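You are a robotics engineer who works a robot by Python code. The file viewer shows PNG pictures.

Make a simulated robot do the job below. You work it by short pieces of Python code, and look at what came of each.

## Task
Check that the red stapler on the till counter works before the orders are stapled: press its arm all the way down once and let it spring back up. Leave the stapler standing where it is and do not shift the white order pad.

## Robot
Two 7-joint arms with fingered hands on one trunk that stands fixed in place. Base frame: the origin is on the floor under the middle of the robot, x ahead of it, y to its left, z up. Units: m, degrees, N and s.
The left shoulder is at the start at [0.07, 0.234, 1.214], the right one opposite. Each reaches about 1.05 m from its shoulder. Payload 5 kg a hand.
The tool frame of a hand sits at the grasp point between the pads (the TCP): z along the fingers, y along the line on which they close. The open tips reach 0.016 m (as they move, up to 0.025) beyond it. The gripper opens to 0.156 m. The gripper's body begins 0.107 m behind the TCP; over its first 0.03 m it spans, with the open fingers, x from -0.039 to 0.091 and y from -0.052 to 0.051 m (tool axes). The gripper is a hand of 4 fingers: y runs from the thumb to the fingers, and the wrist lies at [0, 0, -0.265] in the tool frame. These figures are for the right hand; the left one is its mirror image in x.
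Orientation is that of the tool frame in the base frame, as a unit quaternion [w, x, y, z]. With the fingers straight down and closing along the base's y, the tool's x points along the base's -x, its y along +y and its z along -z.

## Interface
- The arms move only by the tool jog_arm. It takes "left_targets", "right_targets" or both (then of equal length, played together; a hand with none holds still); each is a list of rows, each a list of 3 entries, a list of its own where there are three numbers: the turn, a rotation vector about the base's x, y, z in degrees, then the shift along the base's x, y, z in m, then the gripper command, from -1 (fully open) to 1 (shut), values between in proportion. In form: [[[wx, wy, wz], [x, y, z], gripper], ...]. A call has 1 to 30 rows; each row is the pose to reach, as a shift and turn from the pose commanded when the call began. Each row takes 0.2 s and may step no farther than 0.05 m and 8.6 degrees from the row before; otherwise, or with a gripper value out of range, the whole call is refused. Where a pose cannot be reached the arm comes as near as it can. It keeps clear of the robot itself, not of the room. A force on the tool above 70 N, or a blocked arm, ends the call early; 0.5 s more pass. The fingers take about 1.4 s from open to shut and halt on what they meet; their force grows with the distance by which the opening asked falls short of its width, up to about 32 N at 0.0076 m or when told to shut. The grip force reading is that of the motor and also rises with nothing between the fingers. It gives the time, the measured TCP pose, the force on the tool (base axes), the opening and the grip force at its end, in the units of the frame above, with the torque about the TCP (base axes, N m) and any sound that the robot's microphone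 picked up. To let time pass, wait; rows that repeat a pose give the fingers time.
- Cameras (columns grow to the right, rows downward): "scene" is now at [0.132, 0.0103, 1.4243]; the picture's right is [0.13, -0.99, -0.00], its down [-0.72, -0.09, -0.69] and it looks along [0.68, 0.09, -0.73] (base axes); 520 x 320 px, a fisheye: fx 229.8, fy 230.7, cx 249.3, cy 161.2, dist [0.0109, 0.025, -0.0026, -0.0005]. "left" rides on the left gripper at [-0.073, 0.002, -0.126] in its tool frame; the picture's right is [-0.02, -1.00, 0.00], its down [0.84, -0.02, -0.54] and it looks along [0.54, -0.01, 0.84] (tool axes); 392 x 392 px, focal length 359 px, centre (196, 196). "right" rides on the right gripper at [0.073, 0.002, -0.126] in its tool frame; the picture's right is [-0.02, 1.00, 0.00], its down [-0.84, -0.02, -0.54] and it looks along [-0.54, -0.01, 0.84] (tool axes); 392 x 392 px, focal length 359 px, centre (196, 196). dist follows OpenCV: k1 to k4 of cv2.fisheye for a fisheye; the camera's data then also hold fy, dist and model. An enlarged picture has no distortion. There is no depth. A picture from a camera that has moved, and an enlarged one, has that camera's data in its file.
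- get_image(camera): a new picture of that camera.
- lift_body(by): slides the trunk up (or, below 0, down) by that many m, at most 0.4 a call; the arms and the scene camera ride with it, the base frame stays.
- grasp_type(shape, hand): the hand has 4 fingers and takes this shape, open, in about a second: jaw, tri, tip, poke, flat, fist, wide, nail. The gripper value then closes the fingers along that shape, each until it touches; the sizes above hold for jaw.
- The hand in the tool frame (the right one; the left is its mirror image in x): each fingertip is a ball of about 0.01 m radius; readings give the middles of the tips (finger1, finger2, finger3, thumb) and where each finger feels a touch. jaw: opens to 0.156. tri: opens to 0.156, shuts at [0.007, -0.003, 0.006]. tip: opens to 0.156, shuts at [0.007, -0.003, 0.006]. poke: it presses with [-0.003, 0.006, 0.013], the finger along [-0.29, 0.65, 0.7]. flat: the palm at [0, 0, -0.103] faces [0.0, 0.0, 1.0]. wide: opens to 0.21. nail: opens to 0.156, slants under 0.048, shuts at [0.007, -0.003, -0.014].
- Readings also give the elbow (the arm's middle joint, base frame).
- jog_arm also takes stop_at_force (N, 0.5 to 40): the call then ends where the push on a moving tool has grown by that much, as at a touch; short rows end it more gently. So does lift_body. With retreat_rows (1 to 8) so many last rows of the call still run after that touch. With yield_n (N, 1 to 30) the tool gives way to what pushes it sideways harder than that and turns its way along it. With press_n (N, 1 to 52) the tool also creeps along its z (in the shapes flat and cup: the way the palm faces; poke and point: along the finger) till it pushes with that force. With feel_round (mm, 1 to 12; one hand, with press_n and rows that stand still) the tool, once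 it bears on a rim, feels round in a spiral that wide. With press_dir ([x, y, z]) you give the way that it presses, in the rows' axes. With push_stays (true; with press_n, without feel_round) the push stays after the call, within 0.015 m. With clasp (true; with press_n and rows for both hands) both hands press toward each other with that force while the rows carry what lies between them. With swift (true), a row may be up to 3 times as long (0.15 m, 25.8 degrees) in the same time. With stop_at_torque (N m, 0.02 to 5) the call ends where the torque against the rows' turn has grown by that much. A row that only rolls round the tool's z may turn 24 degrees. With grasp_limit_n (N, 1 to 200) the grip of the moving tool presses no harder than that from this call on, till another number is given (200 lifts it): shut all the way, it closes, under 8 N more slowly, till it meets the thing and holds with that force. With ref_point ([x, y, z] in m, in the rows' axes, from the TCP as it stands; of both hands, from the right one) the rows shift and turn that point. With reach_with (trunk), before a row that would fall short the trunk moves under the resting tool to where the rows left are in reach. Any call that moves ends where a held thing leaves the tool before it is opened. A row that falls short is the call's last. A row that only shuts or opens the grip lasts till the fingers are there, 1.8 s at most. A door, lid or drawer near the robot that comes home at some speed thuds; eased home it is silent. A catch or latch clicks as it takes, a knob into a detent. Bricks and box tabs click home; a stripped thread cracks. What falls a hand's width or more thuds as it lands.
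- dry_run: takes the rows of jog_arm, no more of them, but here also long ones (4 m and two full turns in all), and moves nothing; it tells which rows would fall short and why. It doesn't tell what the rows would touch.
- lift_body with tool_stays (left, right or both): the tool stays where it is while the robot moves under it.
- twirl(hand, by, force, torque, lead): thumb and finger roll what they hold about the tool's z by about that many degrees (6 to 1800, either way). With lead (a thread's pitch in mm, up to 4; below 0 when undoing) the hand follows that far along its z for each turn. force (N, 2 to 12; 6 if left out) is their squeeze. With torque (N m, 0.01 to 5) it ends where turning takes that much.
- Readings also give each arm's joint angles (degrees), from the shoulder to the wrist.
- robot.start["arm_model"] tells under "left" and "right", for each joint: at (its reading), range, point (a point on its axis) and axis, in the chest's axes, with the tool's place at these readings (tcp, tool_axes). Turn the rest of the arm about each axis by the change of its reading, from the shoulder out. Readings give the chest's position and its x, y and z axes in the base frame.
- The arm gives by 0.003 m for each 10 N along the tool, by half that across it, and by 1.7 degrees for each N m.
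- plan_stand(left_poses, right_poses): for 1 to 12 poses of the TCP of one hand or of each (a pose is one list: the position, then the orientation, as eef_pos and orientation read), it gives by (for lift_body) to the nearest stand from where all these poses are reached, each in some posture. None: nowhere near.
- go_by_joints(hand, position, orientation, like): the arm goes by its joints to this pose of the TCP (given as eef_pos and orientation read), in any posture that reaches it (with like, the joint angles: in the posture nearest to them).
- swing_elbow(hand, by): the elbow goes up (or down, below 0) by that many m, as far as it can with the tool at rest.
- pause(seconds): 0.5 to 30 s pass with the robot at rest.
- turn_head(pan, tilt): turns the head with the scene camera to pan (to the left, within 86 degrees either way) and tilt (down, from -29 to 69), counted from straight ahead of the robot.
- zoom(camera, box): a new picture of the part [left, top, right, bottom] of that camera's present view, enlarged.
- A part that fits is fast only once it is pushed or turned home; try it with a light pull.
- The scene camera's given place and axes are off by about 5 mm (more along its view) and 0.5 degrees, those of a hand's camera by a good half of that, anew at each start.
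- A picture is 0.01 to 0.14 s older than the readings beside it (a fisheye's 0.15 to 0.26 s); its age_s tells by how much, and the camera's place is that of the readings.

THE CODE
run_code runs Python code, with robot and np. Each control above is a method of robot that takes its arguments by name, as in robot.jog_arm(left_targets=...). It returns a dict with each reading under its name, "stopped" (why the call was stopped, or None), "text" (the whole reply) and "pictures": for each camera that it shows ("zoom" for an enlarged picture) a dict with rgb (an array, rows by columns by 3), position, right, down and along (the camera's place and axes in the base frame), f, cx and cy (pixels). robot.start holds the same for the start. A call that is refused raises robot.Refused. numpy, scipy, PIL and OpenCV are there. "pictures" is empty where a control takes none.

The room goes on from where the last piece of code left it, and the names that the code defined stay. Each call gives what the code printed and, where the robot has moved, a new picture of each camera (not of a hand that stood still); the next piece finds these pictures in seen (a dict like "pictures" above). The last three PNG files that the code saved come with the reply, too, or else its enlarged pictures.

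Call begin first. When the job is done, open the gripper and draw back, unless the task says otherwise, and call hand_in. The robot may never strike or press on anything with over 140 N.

Request:
begin()

```text
The code runs in /workdir/runs/start0.
time: 0.0
left_eef_pos: [0.6889, 0.2742, 1.0726]
left_orientation: [0.0, 0.0, 1.0, 0.001]
left_wrist_force: [0.6, -0.6, 0.2]
left_torque: [-0.02, 0.01, -0.01]
left_width: 0.156
left_finger_force: 0.0
left_shape: jaw
left_fingertips: [[-0.0216, 0.0879, 0.0064], [0.0221, 0.0875, 0.0052], [0.0221, -0.0878, 0.0058], [-0.0219, -0.0878, 0.0059]]
left_joint angles: [81.1, 44.8, -58.6, 72.2, -104.5, 111.7, -67.1]
left_elbow: [0.3406, 0.4617, 1.1889]
right_eef_pos: [0.6199, -0.3161, 1.1072]
right_orientation: [0.0, 0.0, 1.0, 0.001]
right_wrist_force: [-0.7, 0.7, 0.3]
right_torque: [0.03, 0.0, 0.01]
right_width: 0.1558
right_finger_force: 0.1
right_shape: jaw
right_fingertips: [[0.0223, 0.0869, 0.006], [-0.021, 0.0871, 0.0062], [-0.0216, -0.0873, 0.0059], [0.0219, -0.087, 0.0062]]
right_joint angles: [80.5, 56.5, -56.1, 85.0, -98.2, 115.2, 115.1]
right_elbow: [0.2878, -0.5117, 1.1975]
trunk travel left (down, up): [-0.6, 0.34]
chest position: [-0.0001, 0.0007, 1.2143]
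chest axes: [[1.0, 0.0, -0.0002], [0.0, 1.0, 0.0], [0.0002, 0.0, 1.0]]
head pan, tilt: [7.3, 46.8]
at 0 s; pictures: scene, right, left
```

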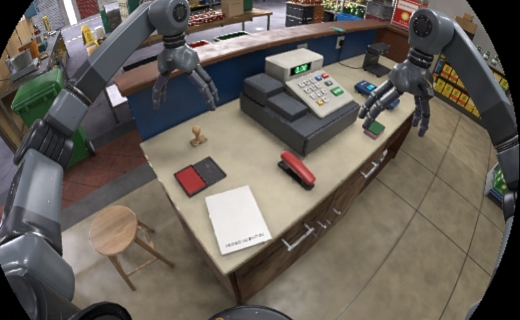

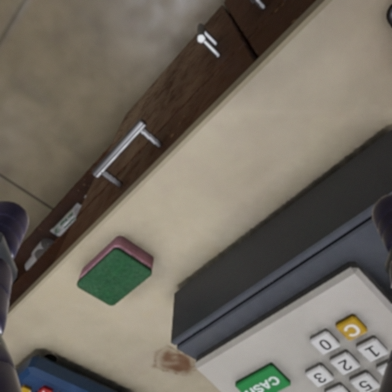

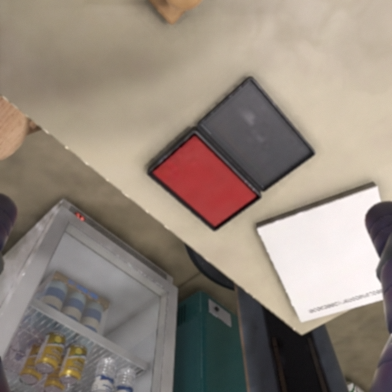

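```python
print(robot.start.keys())
for k,v in robot.start['pictures'].items():
    print(k,{a:b for a,b in v.items() if a!='rgb'})
z=robot.zoom(camera='scene',box=[255,130,335,210])
print({a:b for a,b in z['pictures']['zoom'].items() if a!='rgb'})
z1=z['pictures']['zoom']
z=robot.zoom(camera='scene',box=[160,60,400,280])
print(robot.start['arm_model'])
```

```text
dict_keys(['stopped', 'text', 'time', 'left_eef_pos', 'left_orientation', 'left_wrist_force', 'left_torque', 'left_width', 'left_finger_force', 'left_shape', 'left_fingertips', 'left_joint angles', 'left_elbow', 'right_eef_pos', 'right_orientation', 'right_wrist_force', 'right_torque', 'right_width', 'right_finger_force', 'right_shape', 'right_fingertips', 'right_joint angles', 'right_elbow', 'trunk travel left (down, up)', 'chest position', 'chest axes', 'head pan, tilt', 'pictures', 'arm_model'])
scene {'position': array([0.132 , 0.0103, 1.4243]), 'right': array([ 1.262e-01, -9.920e-01, -1.000e-04]), 'down': array([-0.7228, -0.0919, -0.685 ]), 'along': array([ 0.6795,  0.0865, -0.7286]), 'f': 229.8, 'cx': 249.3, 'cy': 161.2, 'fy': 230.7, 'dist': array([ 0.0109,  0.025 , -0.0026, -0.0005]), 'model': 'fisheye', 'age_s': 0.172}
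right {'position': array([ 0.5467, -0.3165,  1.2325]), 'right': array([ 0.0235,  0.9997, -0.    ]), 'down': array([ 0.839 , -0.0198,  0.5437]), 'along': array([ 0.5436, -0.0128, -0.8392]), 'f': 359.2, 'cx': 196.0, 'cy': 196.0, 'age_s': 0.032}
left {'position': array([0.7627, 0.2748, 1.1979]), 'right': array([ 2.440e-02, -9.997e-01, -2.000e-04]), 'down': array([-0.8378, -0.0205,  0.5456]), 'along': array([-0.5455, -0.0132, -0.8381]), 'f': 359.2, 'cx': 196.0, 'cy': 196.0, 'age_s': 0.056}
{'position': array([0.132 , 0.0103, 1.4243]), 'right': array([ 1.262e-01, -9.920e-01, -1.000e-04]), 'down': array([-0.7228, -0.0919, -0.685 ]), 'along': array([ 0.6795,  0.0865, -0.7286]), 'f': 1399.7, 'cx': -35.0, 'cy': 202.2, 'age_s': 0.172}
{'left': {'at': [81.13, 44.78, -58.56, 72.2, -104.55, 111.66, -67.13], 'range': [[-66.0, 170.0], [-23.0, 147.0], [-147.0, 147.0], [2.0, 144.0], [-164.0, 164.0], [-115.0, 115.0], [-172.0, 172.0]], 'point': [[0.0698, 0.157, 0.0001], [0.0698, 0.2336, 0.0001], [0.1437, 0.3079, -0.0114], [0.3384, 0.4613, -0.0244], [0.4693, 0.4405, 0.0178], [0.689, 0.2742, 0.124], [0.689, 0.2742, 0.069]], 'axis': [[0.0, -1.0, 0.0], [0.1539, 0.0, 0.9881], [-0.7014, -0.7044, 0.1093], [0.2317, -0.3703, -0.8995], [-0.8562, 0.3613, -0.3693], [0.3887, 0.9214, 0.0001], [-0.0002, 0.0, 1.0]], 'slides': [False, False, False, False, False, False, False], 'tcp': [0.689, 0.2742, -0.1406], 'tool_axes': [[-1.0, 0.0001, -0.0002], [0.0001, 1.0, 0.0], [0.0002, 0.0, -1.0]]}, 'right': {'at': [80.47, 56.52, -56.14, 85.01, -98.19, 115.16, 115.08], 'range': [[-66.0, 170.0], [-23.0, 147.0], [-147.0, 147.0], [2.0, 144.0], [-164.0, 164.0], [-115.0, 115.0], [-172.0, 172.0]], 'point': [[0.0698, -0.157, 0.0001], [0.0698, -0.2336, 0.0001], [0.1271, -0.3215, -0.0095], [0.2864, -0.5116, -0.0177], [0.4128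, -0.4883, 0.0356], [0.6196, -0.3166, 0.1578], [0.6196, -0.3166, 0.1028]], 'axis': [[0.0, -1.0, 0.0], [-0.1654, 0.0, -0.9862], [0.5441, -0.8341, -0.0912], [-0.3209, -0.3074, 0.8958], [0.8197, 0.3838, 0.4253], [-0.4239, 0.9057, -0.0002], [0.0002, -0.0002, -1.0]], 'slides': [False, False, False, False, False, False, False], 'tcp': [0.6197, -0.3166, -0.1068], 'tool_axes': [[-1.0, 0.0, -0.0002], [0.0, 1.0, -0.0002], [0.0002, -0.0002, -1.0]]}}
at 0 s; pictures: 002_zoom.png, 003_zoom.png
```

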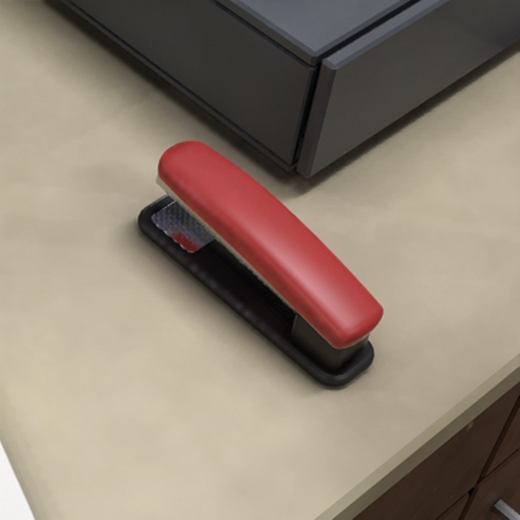

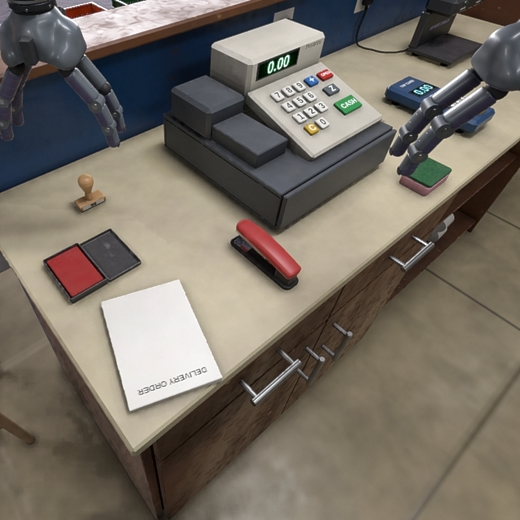

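```python
import cv2
from PIL import Image
from scipy.spatial.transform import Rotation as Rot
def ray(c,u,v):
    if c.get('model')=='fisheye':
        K=np.array([[c['f'],0,c['cx']],[0,c['fy'],c['cy']],[0,0,1]])
        x,y=cv2.fisheye.undistortPoints(np.array([[[u,v]]],float),K,np.array(c['dist'],float)).ravel()
    else:
        x,y=(u-c['cx'])/c['f'],(v-c['cy'])/c['f']
    d=np.array(c['along'])+x*np.array(c['right'])+y*np.array(c['down'])
    return np.array(c['position']),d/np.linalg.norm(d)
def tri(*rs):
    A=np.zeros((3,3));b=np.zeros(3)
    for o,d in rs:
        M=np.eye(3)-np.outer(d,d);A+=M;b+=M@o
    p=np.linalg.solve(A,b)
    return p,[round(float(np.linalg.norm(np.cross(p-o,d))),4) for o,d in rs]
def onz(r,z):
    o,d=r;return o+d*(z-o[2])/d[2]
def proj(c,p):
    q=np.array(p)-c['position'];return (c['cx']+c['f']*q@c['right']/(q@c['along']),c['cy']+c['f']*q@c['down']/(q@c['along']))
z2=z['pictures']['zoom']
L0=robot.start['pictures']['left'];R0=robot.start['pictures']['right'];S0=robot.start['pictures']['scene']
for a,b in [((102,302),(257,226)),((180,280),(377,185)),((128,409),(301,321)),((44,261),(148,171)),((72,303),(215,230)),((141,264),(314,153))]:
    print(tri(ray(z2,*a),ray(L0,*b)))
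for h in (0.78,0.8,0.82,0.85):
    print(h,onz(ray(z1,150,215),h),onz(ray(z1,355,375),h),onz(ray(z1,180,160),h+.06))
```

```text
(array([0.49747815, 0.19254729, 0.85296261]), [0.002, 0.002])
(array([0.55904796, 0.06640961, 0.85440529]), [0.0009, 0.0009])
(array([0.32790264, 0.10952129, 0.85779653]), [0.0014, 0.0014])
(array([0.57116864, 0.32091345, 0.85444574]), [0.0017, 0.0017])
(array([0.48974104, 0.24281661, 0.85228181]), [0.0023, 0.0023])
(array([0.59282715, 0.14280367, 0.84671747]), [0.0002, 0.0002])
0.78 [ 0.73657707 -0.02955175  0.78      ] [ 0.62753273 -0.14914995  0.78      ] [ 0.72679296 -0.04178199  0.84      ]
0.8 [ 0.71781013 -0.0283147   0.8       ] [ 0.61215068 -0.14420039  0.8       ] [ 0.70643379 -0.03999928  0.86      ]
0.82 [ 0.69904318 -0.02707764  0.82      ] [ 0.59676863 -0.13925084  0.82      ] [ 0.68607463 -0.03821656  0.88      ]
0.85 [ 0.67089277 -0.02522206  0.85      ] [ 0.57369556 -0.1318265   0.85      ] [ 0.65553588 -0.03554249  0.91      ]
at 0 s; pictures: none, as the robot has not moved
```

```python
state={'r':robot.start}
def quat2R(q): return Rot.from_quat([q[1],q[2],q[3],q[0]])
def R2quat(R):
    x,y,z,w=R.as_quat();return [w,x,y,z]
def show(r,h='right'):
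    print('t',r['time'],'stop',r['stopped'],'pos',r[h+'_eef_pos'],'q',r[h+'_orientation'],'F',r[h+'_wrist_force'],'T',r[h+'_torque'],'w',r[h+'_width'],'j',r[h+'_joint angles'],'elb',r[h+'_elbow'])
def rows(shift,turn=(0,0,0),g=-1,step=0.035,astep=6):
    n=int(max(1,np.ceil(np.linalg.norm(shift)/step),np.ceil(np.linalg.norm(turn)/astep)))
    return [[(np.array(turn)*(i+1)/n).tolist(),(np.array(shift)*(i+1)/n).tolist(),g] for i in range(n)]
rr=rows([-0.12,0.22,0.0])
print(robot.dry_run(right_targets=rr)['text'])
```

```text
every row is in reach
right fingertips at the last pose, as now bent (base frame): [[0.478, -0.01, 1.101], [0.522, -0.01, 1.101], [0.522, -0.184, 1.101], [0.478, -0.184, 1.101]]
at 0 s; pictures: scene
```

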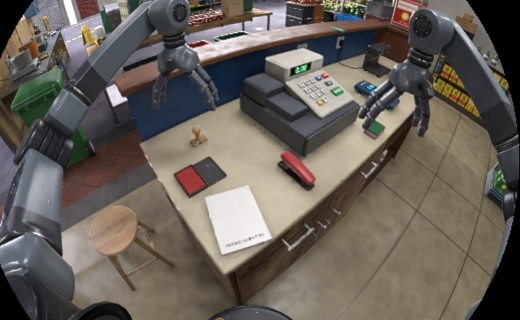

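```python
r=robot.jog_arm(right_targets=rr);show(r)
R1=robot.get_image(camera='right')['pictures']['right']
print({a:b for a,b in R1.items() if a!='rgb'})
```

```text
t 2.1 stop None pos [0.5001, -0.0953, 1.1071] q [0.0, -0.001, 1.0, -0.002] F [-0.3, 0.2, 0.1] T [0.04, 0.0, 0.0] w 0.1558 j [98.2, 46.9, -79.2, 105.6, -79.9, 104.7, 150.5] elb [0.3308, -0.4674, 1.262]
{'position': array([ 0.4258, -0.0945,  1.2318]), 'right': array([ 0.0256,  0.9997, -0.0026]), 'down': array([ 0.8374, -0.02  ,  0.5463]), 'along': array([ 0.5461, -0.0161, -0.8376]), 'f': 359.2, 'cx': 196.0, 'cy': 196.0, 'age_s': 0.04}
at 2 s; pictures: scene, right
```

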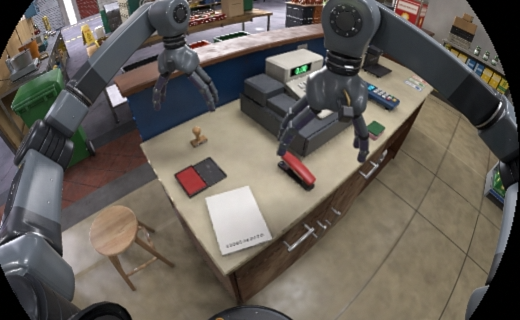

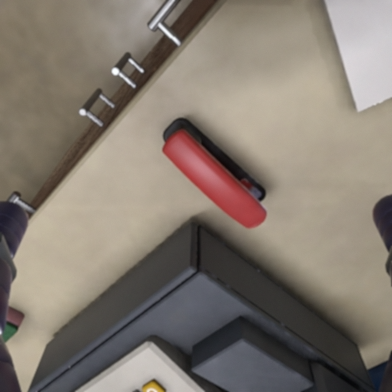

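```python
z3=robot.zoom(camera='right',box=[145,100,285,240])['pictures']['zoom']
print({a:b for a,b in z3.items() if a!='rgb'}, z3['rgb'].shape)
```

```text
{'position': array([ 0.4258, -0.0945,  1.2318]), 'right': array([ 0.0256,  0.9997, -0.0026]), 'down': array([ 0.8374, -0.02  ,  0.5463]), 'along': array([ 0.5461, -0.0161, -0.8376]), 'f': 1005.8, 'cx': 142.8, 'cy': 268.8, 'age_s': 0.04} (392, 392, 3)
at 2 s; pictures: 009_zoom.png
```

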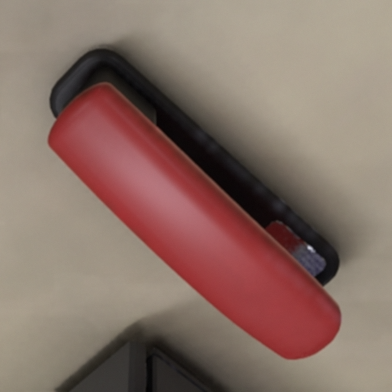

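```python
for n,a,b in [('rear near',(337,347),(103,83)),('rear far',(383,312),(49,140)),('front near',(159,172),(340,320)),('front far',(192,141),(295,358)),('base front near',(139,222),(338,262)),('base rear near',(335,388),(102,48)),('anvil corner',(190,252),(277,220)),('till corner',(297,172),(137,340))]:
    print(n,tri(ray(z1,*a),ray(z3,*b)))
print(tri(ray(z2,281,196),ray(R1,197,270)))
```

```text
rear near (array([ 0.57450261, -0.11661733,  0.87160225]), [0.0024, 0.0024])
rear far (array([ 0.59496791, -0.13877981,  0.87751026]), [0.0029, 0.0029])
front near (array([ 0.66843746, -0.02339578,  0.89320641]), [0.0053, 0.0053])
front far (array([ 0.68408029, -0.04074802,  0.90078449]), [0.0033, 0.0033])
base front near (array([ 0.66930713, -0.01683026,  0.84998155]), [0.0042, 0.0042])
base rear near (array([ 0.56987838, -0.11908617,  0.84517991]), [0.0039, 0.0039])
anvil corner (array([ 0.64571308, -0.04528705,  0.85381562]), [0.0032, 0.0032])
till corner (array([ 0.70979474, -0.10602867,  0.85610359]), [0.0008, 0.0008])
(array([ 0.72407575, -0.10286787,  0.92861286]), [0.0019, 0.0019])
at 2 s; pictures: none, as the robot has not moved
```

```python
for s in ['poke','flat','fist']:
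    r=robot.grasp_type(shape=s,hand='right')
    print(s,r['right_fingertips'],r['right_width'])
    p=robot.zoom(camera='scene',box=[260,40,420,200])
print(r['text'])
```

```text
poke [[0.0223, 0.0115, -0.0355], [-0.0216, 0.0111, -0.0374], [-0.0218, -0.0113, -0.0366], [0.0016, 0.0018, 0.0069]] 0.0001
flat [[0.0221, 0.0232, 0.0181], [-0.0212, 0.0121, 0.0184], [-0.0219, -0.0131, 0.0175], [0.0097, 0.0281, 0.0014]] 0.0001
fist [[0.0225, -0.0222, -0.0053], [-0.022, 0.0054, 0.0109], [-0.0216, -0.0057, 0.011], [0.0098, 0.0119, -0.0068]] 0.0001
time: 5.5
left_eef_pos: [0.6887, 0.274, 1.0726]
left_orientation: [0.0, 0.0, 1.0, 0.001]
left_wrist_force: [-0.1, -0.2, -0.1]
left_torque: [-0.01, -0.01, -0.01]
left_width: 0.156
left_finger_force: 0.1
left_shape: jaw
left_fingertips: [[-0.0216, 0.0879, 0.0064], [0.0221, 0.0875, 0.0052], [0.0221, -0.0878, 0.0058], [-0.0219, -0.0878, 0.0059]]
left_joint angles: [80.8, 44.8, -58.5, 72.3, -104.7, 111.5, -67.1]
left_elbow: [0.3365, 0.4627, 1.1912]
right_eef_pos: [0.5003, -0.0953, 1.1073]
right_orientation: [0.001, 0.0, 1.0, -0.001]
right_wrist_force: [-0.2, 0.4, 0.6]
right_torque: [0.02, -0.03, 0.0]
right_width: 0.0001
right_finger_force: 0.1
right_shape: fist
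right_fingertips: [[0.0225, -0.0222, -0.0053], [-0.022, 0.0054, 0.0109], [-0.0216, -0.0057, 0.011], [0.0098, 0.0119, -0.0068]]
right_joint angles: [98.1, 46.9, -79.1, 105.5, -79.9, 104.6, 150.4]
right_elbow: [0.3308, -0.4674, 1.262]
trunk travel left (down, up): [-0.6, 0.34]
chest position: [0.0008, 0.0007, 1.2161]
chest axes: [[1.0, 0.0, -0.0002], [0.0, 1.0, -0.0001], [0.0002, 0.0001, 1.0]]
head pan, tilt: [7.3, 46.8]
at 6 s; pictures: scene, right, 011_zoom.png, 013_zoom.png, 015_zoom.png
```

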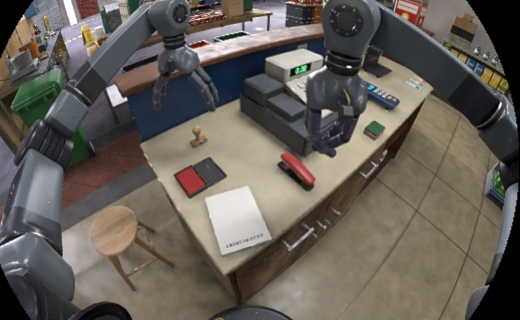

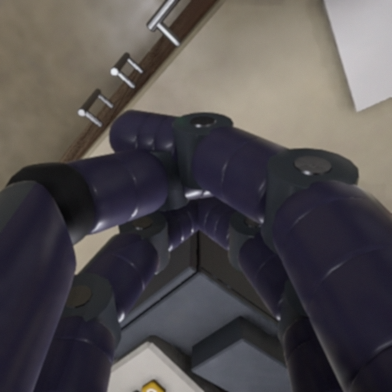

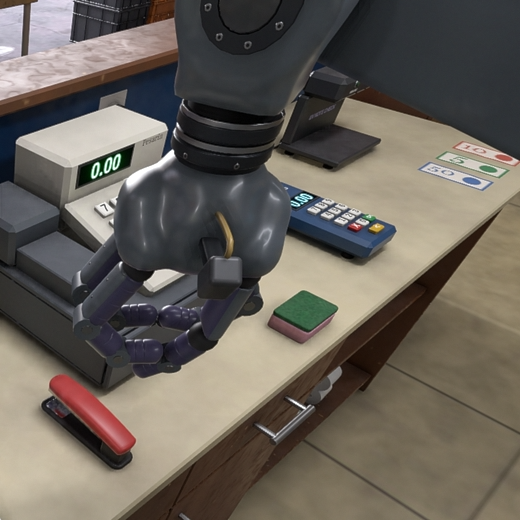

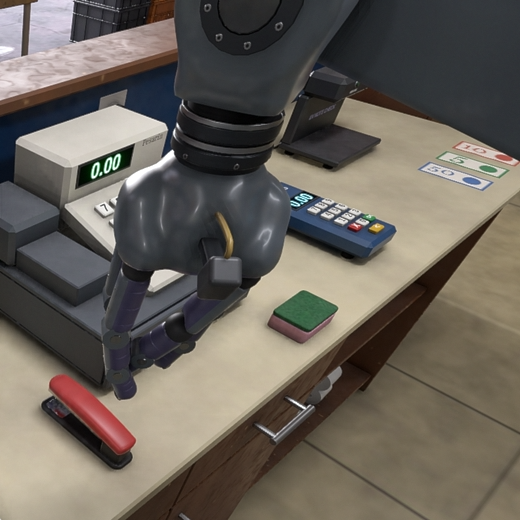

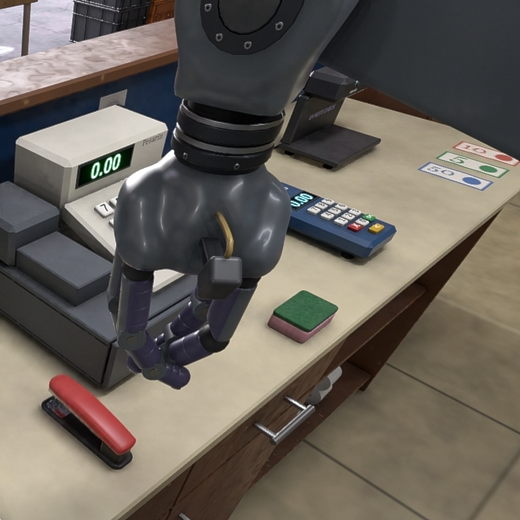

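```python
r=robot.pause(seconds=1.5);print(r['right_fingertips'],r['right_width'],r['right_finger_force'])
r=robot.grasp_type(shape='jaw',hand='right');print(r['right_fingertips'],r['right_width'])
r=robot.grasp_type(shape='fist',hand='right');print(r['right_fingertips'],r['right_width'])
r=robot.pause(seconds=1.0);print(r['right_fingertips'],r['right_width'],r['right_finger_force'])
p=robot.zoom(camera='scene',box=[280,70,390,180])
```

```text
[[0.0223, -0.0243, -0.0055], [-0.0222, -0.0172, -0.0426], [-0.0221, 0.0148, -0.1108], [0.0107, 0.0091, -0.0074]] 0.0001 0.0
[[0.0214, 0.0711, 0.0125], [-0.022, 0.0711, 0.0105], [-0.0217, -0.069, 0.0123], [0.0183, -0.0757, 0.0105]] 0.154
[[0.0217, 0.0017, 0.0117], [-0.0216, 0.0082, 0.0108], [-0.0221, -0.0031, 0.0084], [0.0226, -0.0066, 0.0015]] 0.0
[[0.0213, -0.0029, 0.0089], [-0.0215, -0.0038, -0.0402], [-0.0215, 0.0181, -0.1093], [0.0219, -0.0109, 0.0008]] 0.0 0.1
at 10 s; pictures: scene, 021_zoom.png
```

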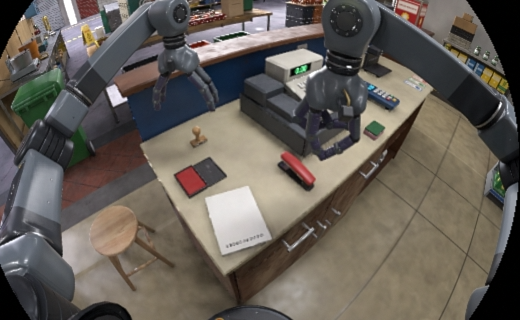

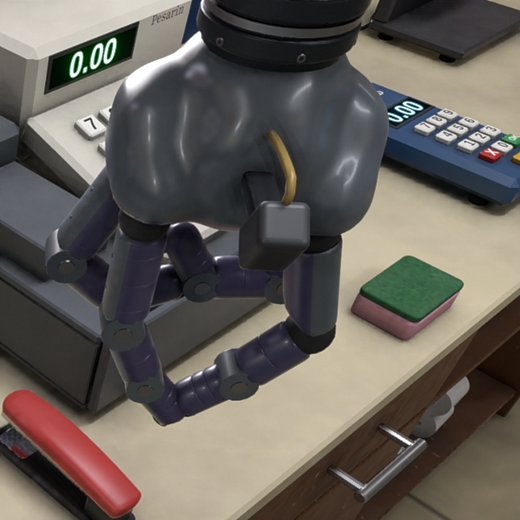

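```python
print('low box',tri(ray(z2,256,153),ray(R1,240,318)))
print('keypad corner',tri(ray(z2,312,155),ray(R1,150,340)))
print('till left top edge',onz(ray(z2,281,196),0.93),onz(ray(z2,165,116),0.93))
r=robot.grasp_type(shape='jaw',hand='right')
r=robot.pause(seconds=1.0);print(r['right_fingertips'],r['right_width'])
rr=rows([0.085,-0.03,-0.05],[0,0,46],g=-0.6)
print(robot.dry_run(right_targets=rr)['text'])
```

```text
low box (array([ 0.75713817, -0.05228287,  0.98400028]), [0.0096, 0.0096])
keypad corner (array([ 0.80801247, -0.16040058,  0.96383831]), [0.0009, 0.0009])
till left top edge [ 0.71996028 -0.10339678  0.93      ] [0.97409894 0.15410515 0.93      ]
[[0.0217, 0.0866, 0.0057], [-0.0221, 0.0879, 0.006], [-0.0215, -0.0886, 0.0064], [0.0221, -0.0875, 0.0061]] 0.155
every row is in reach
right fingertips at the last pose, as now bent (base frame): [[0.507, -0.082, 1.051], [0.537, -0.05, 1.051], [0.663, -0.172, 1.051], [0.632, -0.203, 1.051]]
at 12 s; pictures: scene, right
```

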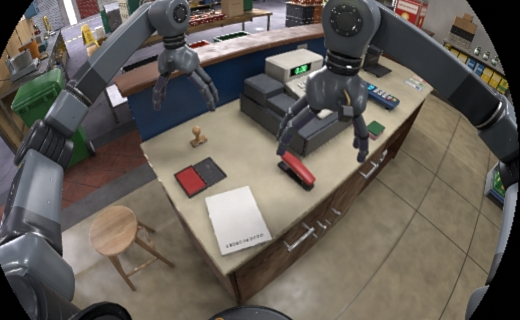

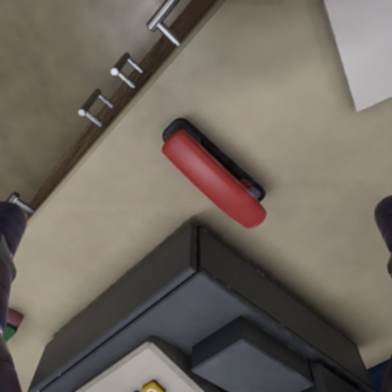

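```python
r=robot.jog_arm(right_targets=rr);show(r)
R2=robot.get_image(camera='right')['pictures']['right']
print({a:b for a,b in R2.items() if a!='rgb'})
for p in [(0.584,-0.128,0.875),(0.678,-0.03,0.9)]: print(proj(R2,p))
```

```text
t 14.5 stop None pos [0.5832, -0.1268, 1.056] q [0.0, -0.392, 0.92, -0.001] F [-0.1, 0.3, 0.8] T [-0.03, -0.02, 0.01] w 0.1245 j [93.0, 45.5, -80.5, 94.0, -87.1, 101.5, 92.8] elb [0.3361, -0.4613, 1.2344]
{'position': array([ 0.5314, -0.1783,  1.1824]), 'right': array([-0.7038,  0.7104, -0.0009]), 'down': array([0.5955, 0.5907, 0.5444]), 'along': array([ 0.3873,  0.3826, -0.8389]), 'f': 359.2, 'cx': 196.0, 'cy': 196.0, 'age_s': 0.043}
(np.float64(194.78038829744216), np.float64(67.63583812036666))
(np.float64(198.49024801788187), np.float64(217.6925982509374))
at 14 s; pictures: scene, right
```

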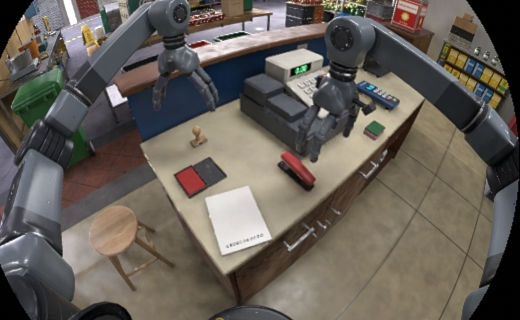

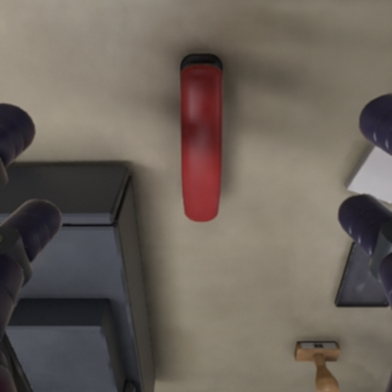

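```python
z4=robot.zoom(camera='right',box=[105,40,295,230])['pictures']['zoom']
r=robot.jog_arm(right_targets=rows([0.05,0.055,-0.045],g=-0.1));show(r)
R3=robot.get_image(camera='right')['pictures']['right']
def redmask(c):
    a=c['rgb'].astype(float)
    m=((a[...,0]>1.35*a[...,1])&(a[...,0]>1.3*a[...,2])&(a[...,0]>50)).astype(np.uint8)
    n,l,s,_=cv2.connectedComponentsWithStats(m)
    return l==(1+np.argmax(s[1:,4]))
for c in (z4,R3):
    m=redmask(c);ys=np.where(m.any(1))[0]
    print(ys[0],ys[-1])
    for y in np.linspace(ys[0]+6,ys[-1]-6,8).astype(int):
        xs=np.where(m[y])[0];print(y,xs[0],xs[-1],onz(ray(c,(xs[0]+xs[-1])/2,y),0.89).round(4))
```

```text
t 15.6 stop None pos [0.6363, -0.0704, 1.0117] q [0.0, -0.39, 0.921, -0.001] F [0.8, 0.0, 1.2] T [-0.03, -0.01, -0.01] w 0.0735 j [90.5, 34.1, -82.9, 81.8, -90.8, 97.3, 91.7] elb [0.3784, -0.4063, 1.2237]
51 375
57 164 233 [ 0.5779 -0.1269  0.89  ]
101 155 242 [ 0.5897 -0.115   0.89  ]
146 155 242 [ 0.6026 -0.102   0.89  ]
190 156 242 [ 0.6159 -0.0882  0.89  ]
235 156 241 [ 0.6309 -0.0735  0.89  ]
279 157 240 [ 0.6465 -0.0578  0.89  ]
324 160 237 [ 0.6636 -0.0405  0.89  ]
369 173 224 [ 0.6822 -0.0218  0.89  ]
0 175
6 169 226 [ 0.5994 -0.1071  0.89  ]
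29 169 226 [ 0.6085 -0.0981  0.89  ]
52 169 226 [ 0.6182 -0.0885  0.89  ]
75 170 225 [ 0.6287 -0.0782  0.89  ]
99 171 225 [ 0.6401 -0.0664  0.89  ]
122 172 224 [ 0.6521 -0.0545  0.89  ]
145 174 222 [ 0.665  -0.0417  0.89  ]
169 181 216 [ 0.6793 -0.027   0.89  ]
at 16 s; pictures: scene, right, 030_zoom.png
```

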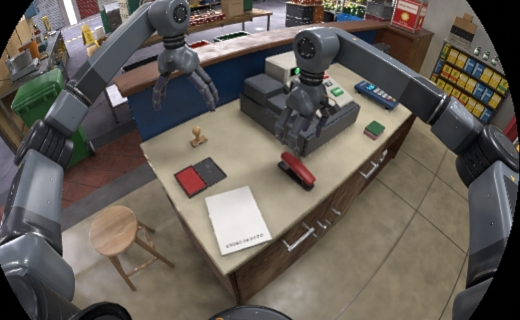

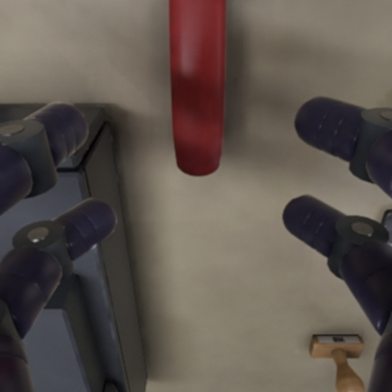

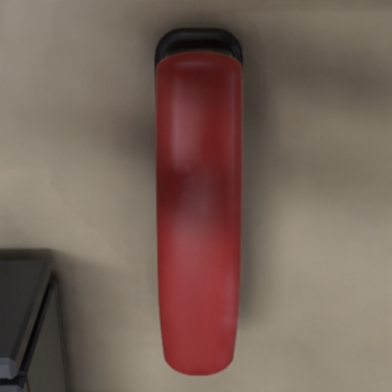

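```python
tip,e=tri(ray(z4,198,376),ray(R3,198.5,176),ray(z3,322,346));print(tip,e)
ax=np.array([np.cos(np.radians(45.3)),np.sin(np.radians(45.3)),0]);nrm=np.array([-ax[1],ax[0],0])
# desired orientation: tool x=-ax, z down, tilt so front goes down
R0m=Rot.from_matrix(np.array([-ax,nrm,[0,0,-1]]).T)
Rd=Rot.from_rotvec(np.radians(10)*nrm)*R0m
print('front pair offset',Rd.apply([-0.022,0,0.006]),'rear',Rd.apply([0.022,0,0.006]))
def goto(r,pos,R,g,**k):
    sh=np.array(pos)-r['right_eef_pos'];tu=(R*quat2R(r['right_orientation']).inv()).as_rotvec(degrees=True)
    return robot.jog_arm(right_targets=rows(sh,tu,g=g,step=0.02),**k)
r=robot.jog_arm(right_targets=[[[0,0,0],[0,0,0],1]]*3);show(r);print(r['right_fingertips'],r['right_finger_force'])
```

```text
[ 0.67621895 -0.02921835  0.90777309] [0.0006, 0.0007, 0.0001]
front pair offset [ 0.01450673  0.01465944 -0.00972911] rear [-0.01597245 -0.01614059 -0.00208859]
t 19.3 stop None pos [0.6366, -0.0701, 1.0116] q [0.001, -0.39, 0.921, -0.002] F [0.4, -0.2, -0.4] T [-0.02, 0.0, 0.0] w 0.0002 j [90.5, 34.2, -82.9, 82.0, -90.8, 97.2, 91.8] elb [0.3784, -0.4063, 1.2237]
[[0.022, 0.0078, 0.0058], [-0.0214, 0.0073, 0.006], [-0.0218, -0.0039, 0.0046], [0.0217, -0.0034, 0.0053]] 32.0
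at 19 s; pictures: scene, right
```

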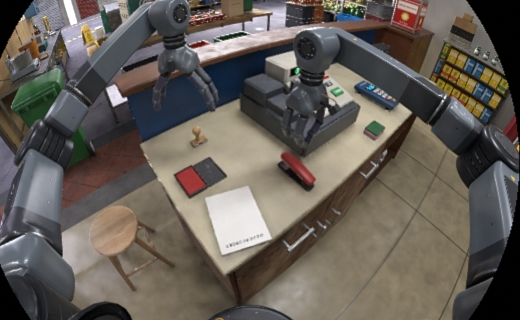

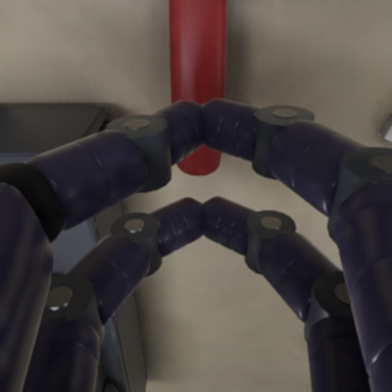

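```python
r=goto(r,[0.6475,-0.0607,0.96],Rd,1);show(r);print(r['right_fingertips'])
h=-nrm;up=np.array([0,0,1.]);a=np.radians(32)
lx=np.cos(a)*h+np.sin(a)*up;lz=np.sin(a)*h-np.cos(a)*up
RL=Rot.from_matrix(np.array([lx,np.cross(lz,lx),lz]).T)
pL=np.array([0.655,-0.05,0])+0.23*nrm+[0,0,0.98]
tuL=(RL*quat2R(r['left_orientation']).inv()).as_rotvec(degrees=True)
print(pL,tuL)
pL1=pL+[0,0,0.09]
rl=rows(pL1-r['left_eef_pos'],tuL)
print(len(rl),robot.dry_run(left_targets=rl)['text'])
```

```text
t 20.4 stop None pos [0.6457, -0.0611, 0.9607] q [-0.085, -0.384, 0.919, -0.032] F [0.2, 0.1, 0.6] T [0.02, 0.01, 0.01] w 0.0002 j [88.7, 24.6, -87.3, 69.1, -91.7, 101.9, 89.0] elb [0.4038, -0.3488, 1.2103]
[[0.022, 0.0078, 0.0058], [-0.0214, 0.0073, 0.006], [-0.0218, -0.0039, 0.0046], [0.0217, -0.0034, 0.0053]]
[0.49151612 0.11178078 0.98      ] [-37.61319409  15.31152652 131.00042612]
23 every row is in reach
left fingertips at the last pose, as now bent (base frame): [[0.417, 0.06, 1.053], [0.443, 0.033, 1.076], [0.567, 0.159, 1.077], [0.541, 0.185, 1.053]]
at 20 s; pictures: scene, right
```

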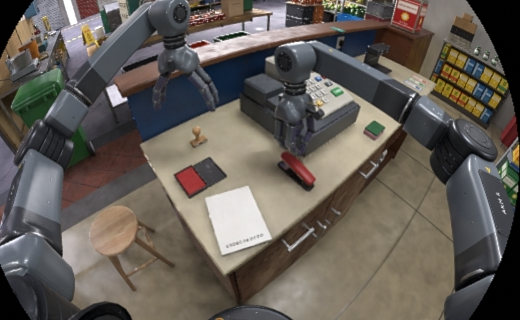

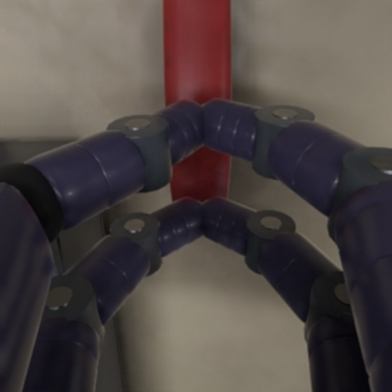

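```python
r=robot.jog_arm(left_targets=rl);show(r,'left')
r=robot.jog_arm(left_targets=rows([0,0,-0.08]));show(r,'left');show(r)
L1=robot.get_image(camera='left')['pictures']['left']
print(proj(L1,[0.66,-0.045,0.88]))
```

```text
t 25.5 stop None pos [0.4879, 0.1113, 1.0697] q [0.105, 0.888, -0.365, 0.258] F [0.4, -0.4, -0.7] T [0.03, 0.02, 0.01] w 0.156 j [69.1, 75.0, -54.0, 131.4, -89.7, 73.6, 100.9] elb [0.1882, 0.5674, 1.1868]
t 26.7 stop None pos [0.4886, 0.1099, 0.9899] q [0.105, 0.888, -0.367, 0.258] F [-0.1, -0.3, 0.2] T [0.03, 0.01, -0.04] w 0.156 j [61.3, 77.3, -58.7, 133.1, -97.8, 64.6, 100.1] elb [0.1694, 0.5716, 1.1723]
t 26.7 stop None pos [0.6459, -0.0612, 0.9608] q [-0.082, -0.384, 0.919, -0.032] F [-0.5, -1.3, -0.7] T [-0.03, -0.02, 0.01] w 0.0002 j [90.2, 24.7, -88.7, 69.1, -90.2, 101.6, 89.1] elb [0.4031, -0.3502, 1.2131]
(np.float64(202.601286947073), np.float64(186.35514870850704))
at 27 s; pictures: scene, left
```

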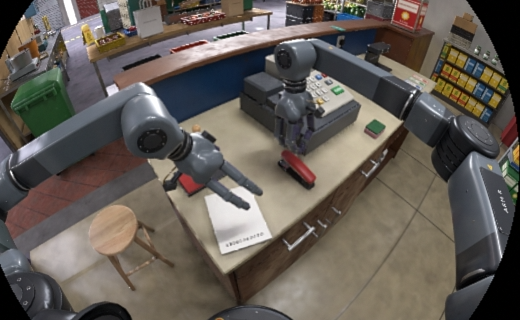

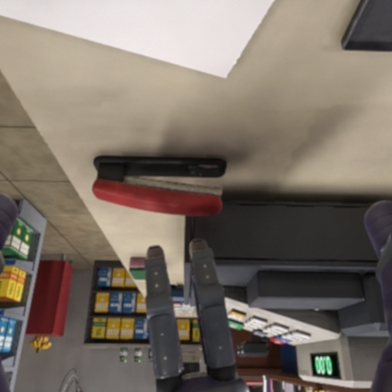

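```python
def side(name):
    c=robot.zoom(camera='left',box=[80,120,250,290])['pictures']['zoom']
    Image.fromarray(c['rgb'][::-1,::-1]).resize((784,784),Image.LANCZOS).save(name);return c
ref_side=side('a_before.png')
r=robot.jog_arm(right_targets=rows([0.0015,0.001,-0.04],g=1,step=0.003),stop_at_force=2.5);show(r);print(r['text'])
c=side('b_touch.png')
```

```text
t 30.2 stop stopped in row 14 (right hand): the force on the tool changed by as much as was asked; the commanded pose now lies on the row's line, as far along as the tool got pos [0.6479, -0.0612, 0.9226] q [-0.081, -0.384, 0.919, -0.032] F [-0.7, -0.7, 1.8] T [0.03, -0.05, 0.01] w 0.0002 j [87.6, 24.5, -89.8, 68.7, -91.7, 98.6, 88.9] elb [0.4037, -0.3506, 1.1977]
time: 30.2
left_eef_pos: [0.4886, 0.11, 0.9896]
left_orientation: [0.105, 0.888, -0.367, 0.258]
left_wrist_force: [-0.5, 0.1, 0.4]
left_torque: [0.03, -0.01, -0.05]
left_width: 0.156
left_finger_force: 0.0
left_shape: jaw
left_fingertips: [[-0.0216, 0.0879, 0.0064], [0.0221, 0.0875, 0.0052], [0.0221, -0.0878, 0.0058], [-0.0219, -0.0878, 0.0059]]
left_joint angles: [61.2, 77.3, -58.7, 133.1, -97.8, 64.6, 100.0]
left_elbow: [0.1694, 0.5716, 1.1723]
right_eef_pos: [0.6479, -0.0612, 0.9226]
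right_orientation: [-0.081, -0.384, 0.919, -0.032]
right_wrist_force: [-0.7, -0.7, 1.8]
right_torque: [0.03, -0.05, 0.01]
right_width: 0.0002
right_finger_force: 32.8
right_shape: jaw
right_fingertips: [[0.022, 0.0078, 0.0058], [-0.0214, 0.0073, 0.006], [-0.0218, -0.0039, 0.0046], [0.0217, -0.0034, 0.0053]]
right_joint angles: [87.6, 24.5, -89.8, 68.7, -91.7, 98.6, 88.9]
right_elbow: [0.4037, -0.3506, 1.1977]
right joints allow a turn about the tool's z of: [80.0, -260.0]
trunk travel left (down, up): [-0.595, 0.345]
chest position: [-0.001, -0.0012, 1.2091]
chest axes: [[1.0, -0.0001, 0.0], [0.0001, 1.0, -0.0001], [0.0, 0.0001, 1.0]]
head pan, tilt: [7.3, 46.8]
stopped in row 14 (right hand): the force on the tool changed by as much as was asked; the commanded pose now lies on the row's line, as far along as the tool got
at 30 s; pictures: scene, right, a_before.png, b_touch.png
```

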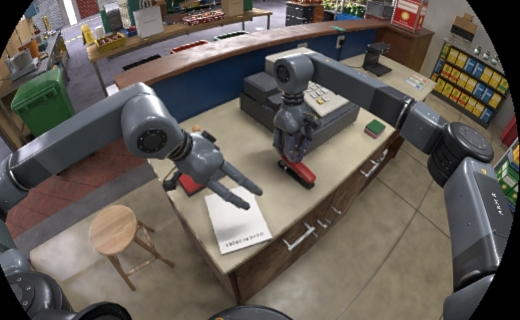

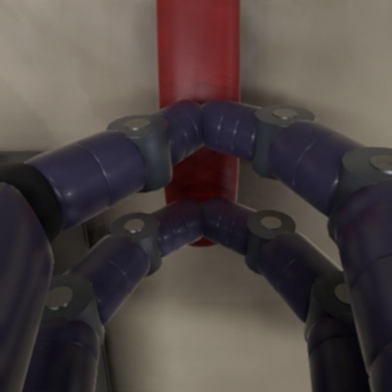

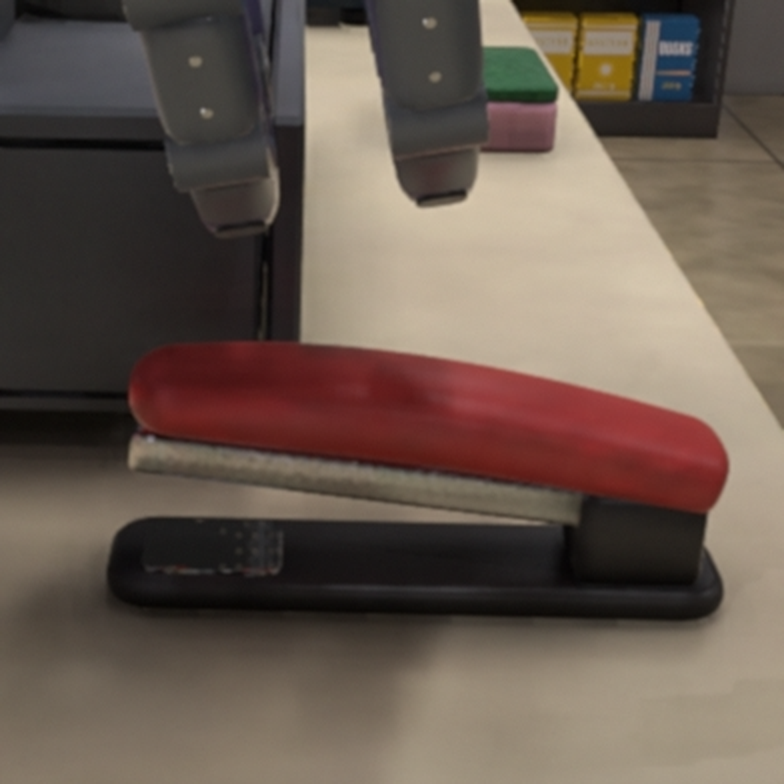

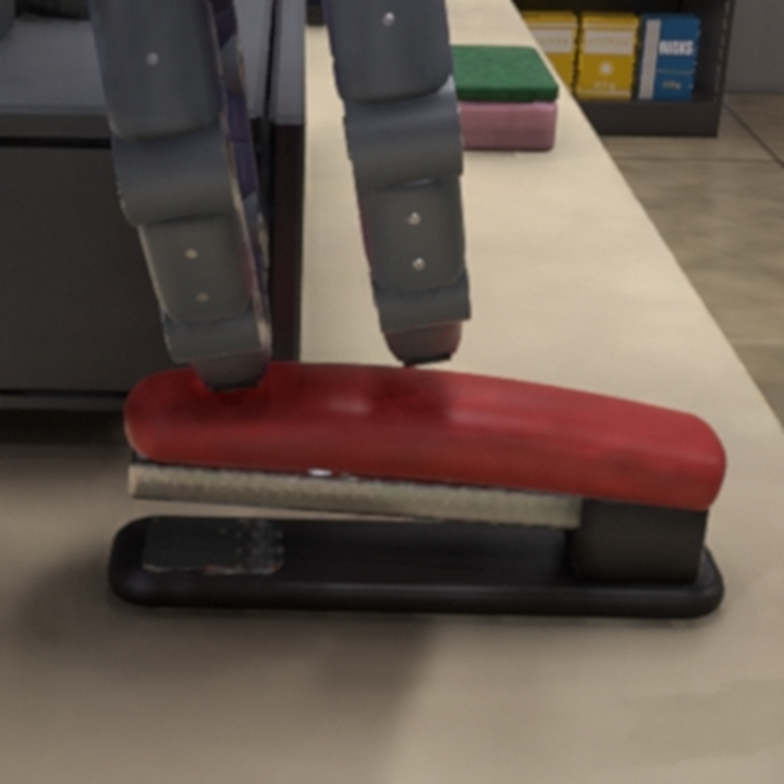

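```python
def extra(r):
    return [l for l in r['text'].split('\n') if any(k in l.lower() for k in ('sound','touch','click','hear','micro'))]
for i in range(8):
    r=robot.jog_arm(right_targets=[[[0,0,0],[0,0,-0.001],1],[[0,0,0],[0,0,-0.002],1]]+[[[0,0,0],[0,0,-0.002],1]]*2)
    print(r['right_eef_pos'],r['right_wrist_force'],r['right_torque'],r['stopped'],extra(r))
    if r['right_wrist_force'][2]>14: break
print(r['right_fingertips'])
c=side('c_press.png')
```

```text
[0.6479, -0.0607, 0.9217] [-0.1, -0.3, 2.0] [0.03, -0.05, -0.02] None []
[0.647, -0.0613, 0.9196] [1.6, 1.5, 3.5] [0.07, -0.07, 0.02] None []
[0.648, -0.0611, 0.9179] [0.6, -0.1, 2.6] [0.05, -0.07, 0.03] None []
[0.6475, -0.0603, 0.9171] [1.5, 0.1, 4.0] [0.06, -0.06, 0.01] None []
[0.6466, -0.0618, 0.9158] [0.8, 1.3, 5.0] [0.11, -0.08, 0.01] None []
[0.6472, -0.0604, 0.9127] [1.3, 0.2, 4.4] [0.08, -0.11, 0.0] None ['heard: thud']
[0.647, -0.0603, 0.9123] [1.4, -1.2, 7.7] [0.09, -0.15, -0.02] None []
[0.647, -0.0603, 0.9122] [1.8, -1.4, 10.1] [0.07, -0.15, -0.1] None []
[[0.022, 0.0078, 0.0058], [-0.0225, 0.0075, 0.0051], [-0.0218, -0.0039, 0.0046], [0.0217, -0.0034, 0.0053]]
at 37 s; pictures: scene, right, c_press.png
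```

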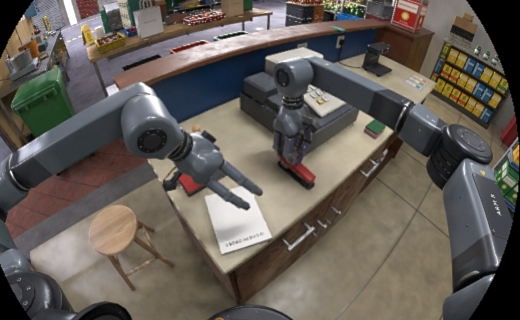

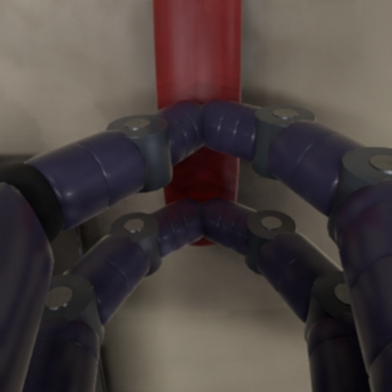

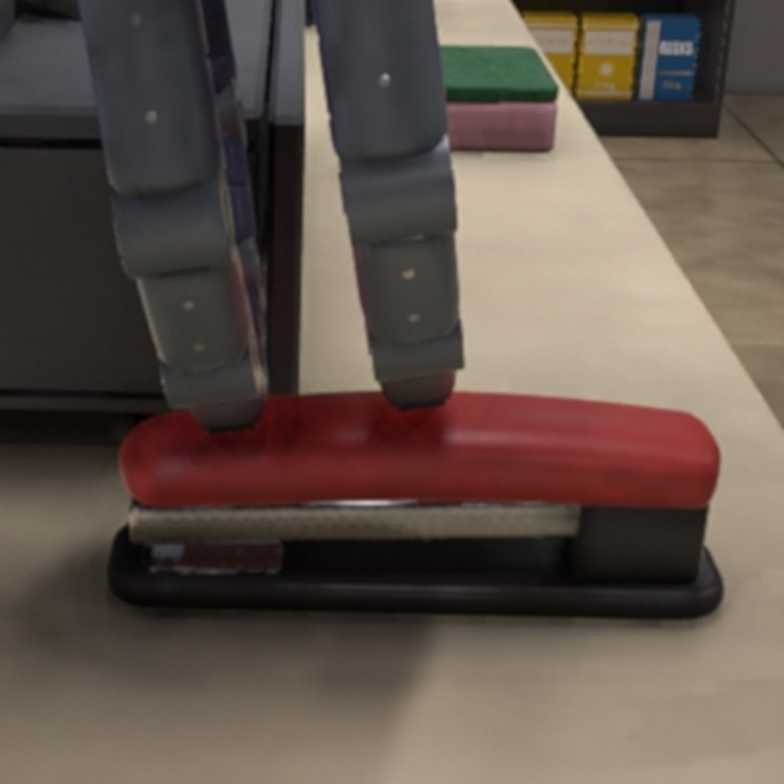

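```python
for i in range(9):
    r=robot.jog_arm(right_targets=[[[0,0,0],[0,0,-0.001],1],[[0,0,0],[0,0,-0.002],1]]+[[[0,0,0],[0,0,-0.002],1]]*2)
    print(r['right_eef_pos'],r['right_wrist_force'],r['right_torque'],r['stopped'],extra(r),r['right_fingertips'][1:3])
    F=np.array(r['right_wrist_force'])
    if F[2]>28 or np.hypot(*F[:2])>0.3*F[2]+1 : break
c=side('d_press.png')
```

```text
[0.6476, -0.061, 0.9125] [-0.5, -1.7, 14.0] [0.15, -0.11, -0.03] None [] [[-0.0225, 0.0075, 0.0051], [-0.0218, -0.0039, 0.0046]]
[0.6475, -0.0609, 0.9123] [0.0, -2.9, 17.5] [0.14, -0.2, -0.02] None [] [[-0.0225, 0.0075, 0.0051], [-0.0218, -0.0039, 0.0046]]
[0.6474, -0.0608, 0.9122] [1.9, -2.3, 20.1] [0.17, -0.22, -0.03] None [] [[-0.0225, 0.0075, 0.0051], [-0.0218, -0.0039, 0.0046]]
[0.6476, -0.0608, 0.912] [-2.1, -2.6, 23.2] [0.24, -0.19, -0.02] None [] [[-0.0225, 0.0075, 0.0051], [-0.0218, -0.0039, 0.0046]]
[0.6481, -0.0597, 0.9105] [-0.4, -2.4, 27.3] [0.21, -0.32, 0.0] None [] [[-0.0225, 0.0075, 0.0051], [-0.0218, -0.0039, 0.0046]]
[0.648, -0.0595, 0.9102] [0.1, -2.5, 28.9] [0.31, -0.3, 0.0] None [] [[-0.0225, 0.0075, 0.0051], [-0.0218, -0.0039, 0.0046]]
at 43 s; pictures: scene, d_press.png
```

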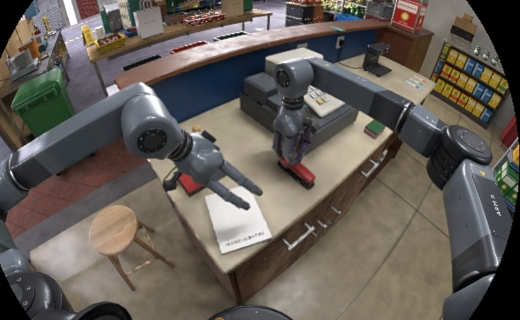

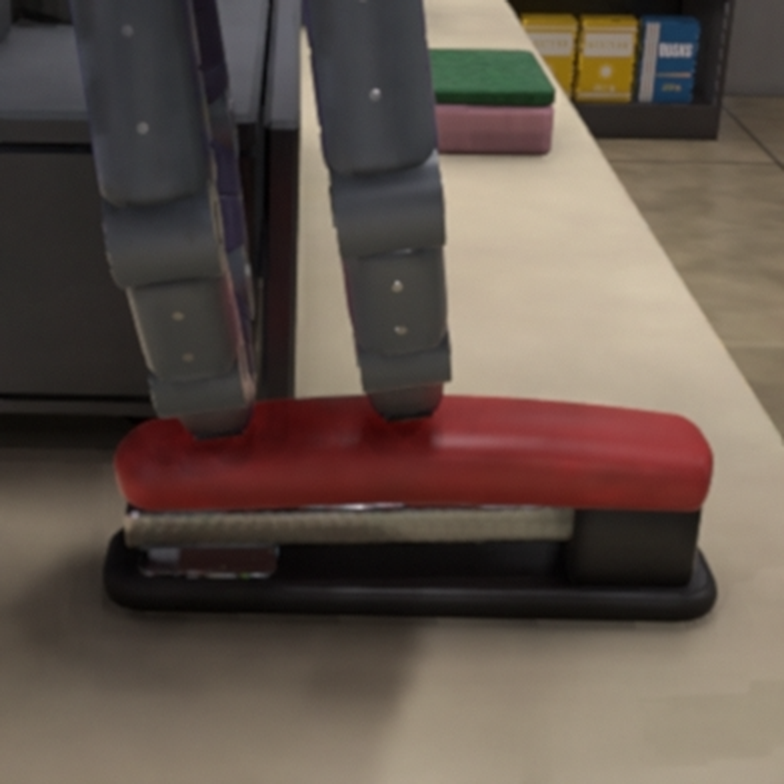

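```python
for i in range(8):
    r=robot.jog_arm(right_targets=[[[0,0,0],[0,0,-0.001],1],[[0,0,0],[0,0,-0.002],1]]+[[[0,0,0],[0,0,-0.002],1]]*2)
    print(r['right_eef_pos'],r['right_wrist_force'],r['right_torque'],r['stopped'],extra(r),r['right_fingertips'][1:3])
    F=np.array(r['right_wrist_force'])
    if F[2]>44 or np.hypot(*F[:2])>0.25*F[2]+1 or r['stopped']: break
c=side('e_press.png')
c2=robot.zoom(camera='left',box=[175,140,240,205])['pictures']['zoom']
Image.fromarray(c2['rgb'][::-1,::-1]).resize((784,784),Image.LANCZOS).save('f_nose.png')
```

```text
[0.6478, -0.0594, 0.91] [3.3, 0.0, 32.1] [0.35, -0.37, -0.05] None [] [[-0.0225, 0.0075, 0.0051], [-0.0223, -0.0037, 0.0048]]
[0.6473, -0.0586, 0.9101] [2.1, -0.7, 36.5] [0.35, -0.4, -0.05] None [] [[-0.0225, 0.0075, 0.0051], [-0.0223, -0.0037, 0.0048]]
[0.6473, -0.0586, 0.91] [1.0, -2.0, 37.2] [0.33, -0.31, -0.08] None [] [[-0.0225, 0.0075, 0.0051], [-0.0223, -0.0037, 0.0048]]
[0.6473, -0.0586, 0.9099] [0.6, -1.4, 43.8] [0.38, -0.32, -0.04] None [] [[-0.0225, 0.0075, 0.0051], [-0.0223, -0.0037, 0.0048]]
[0.6473, -0.0585, 0.9098] [-0.3, -1.7, 45.5] [0.35, -0.31, -0.04] None [] [[-0.0225, 0.0075, 0.0051], [-0.0223, -0.0037, 0.0048]]
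at 47 s; pictures: scene, e_press.png, f_nose.png
```

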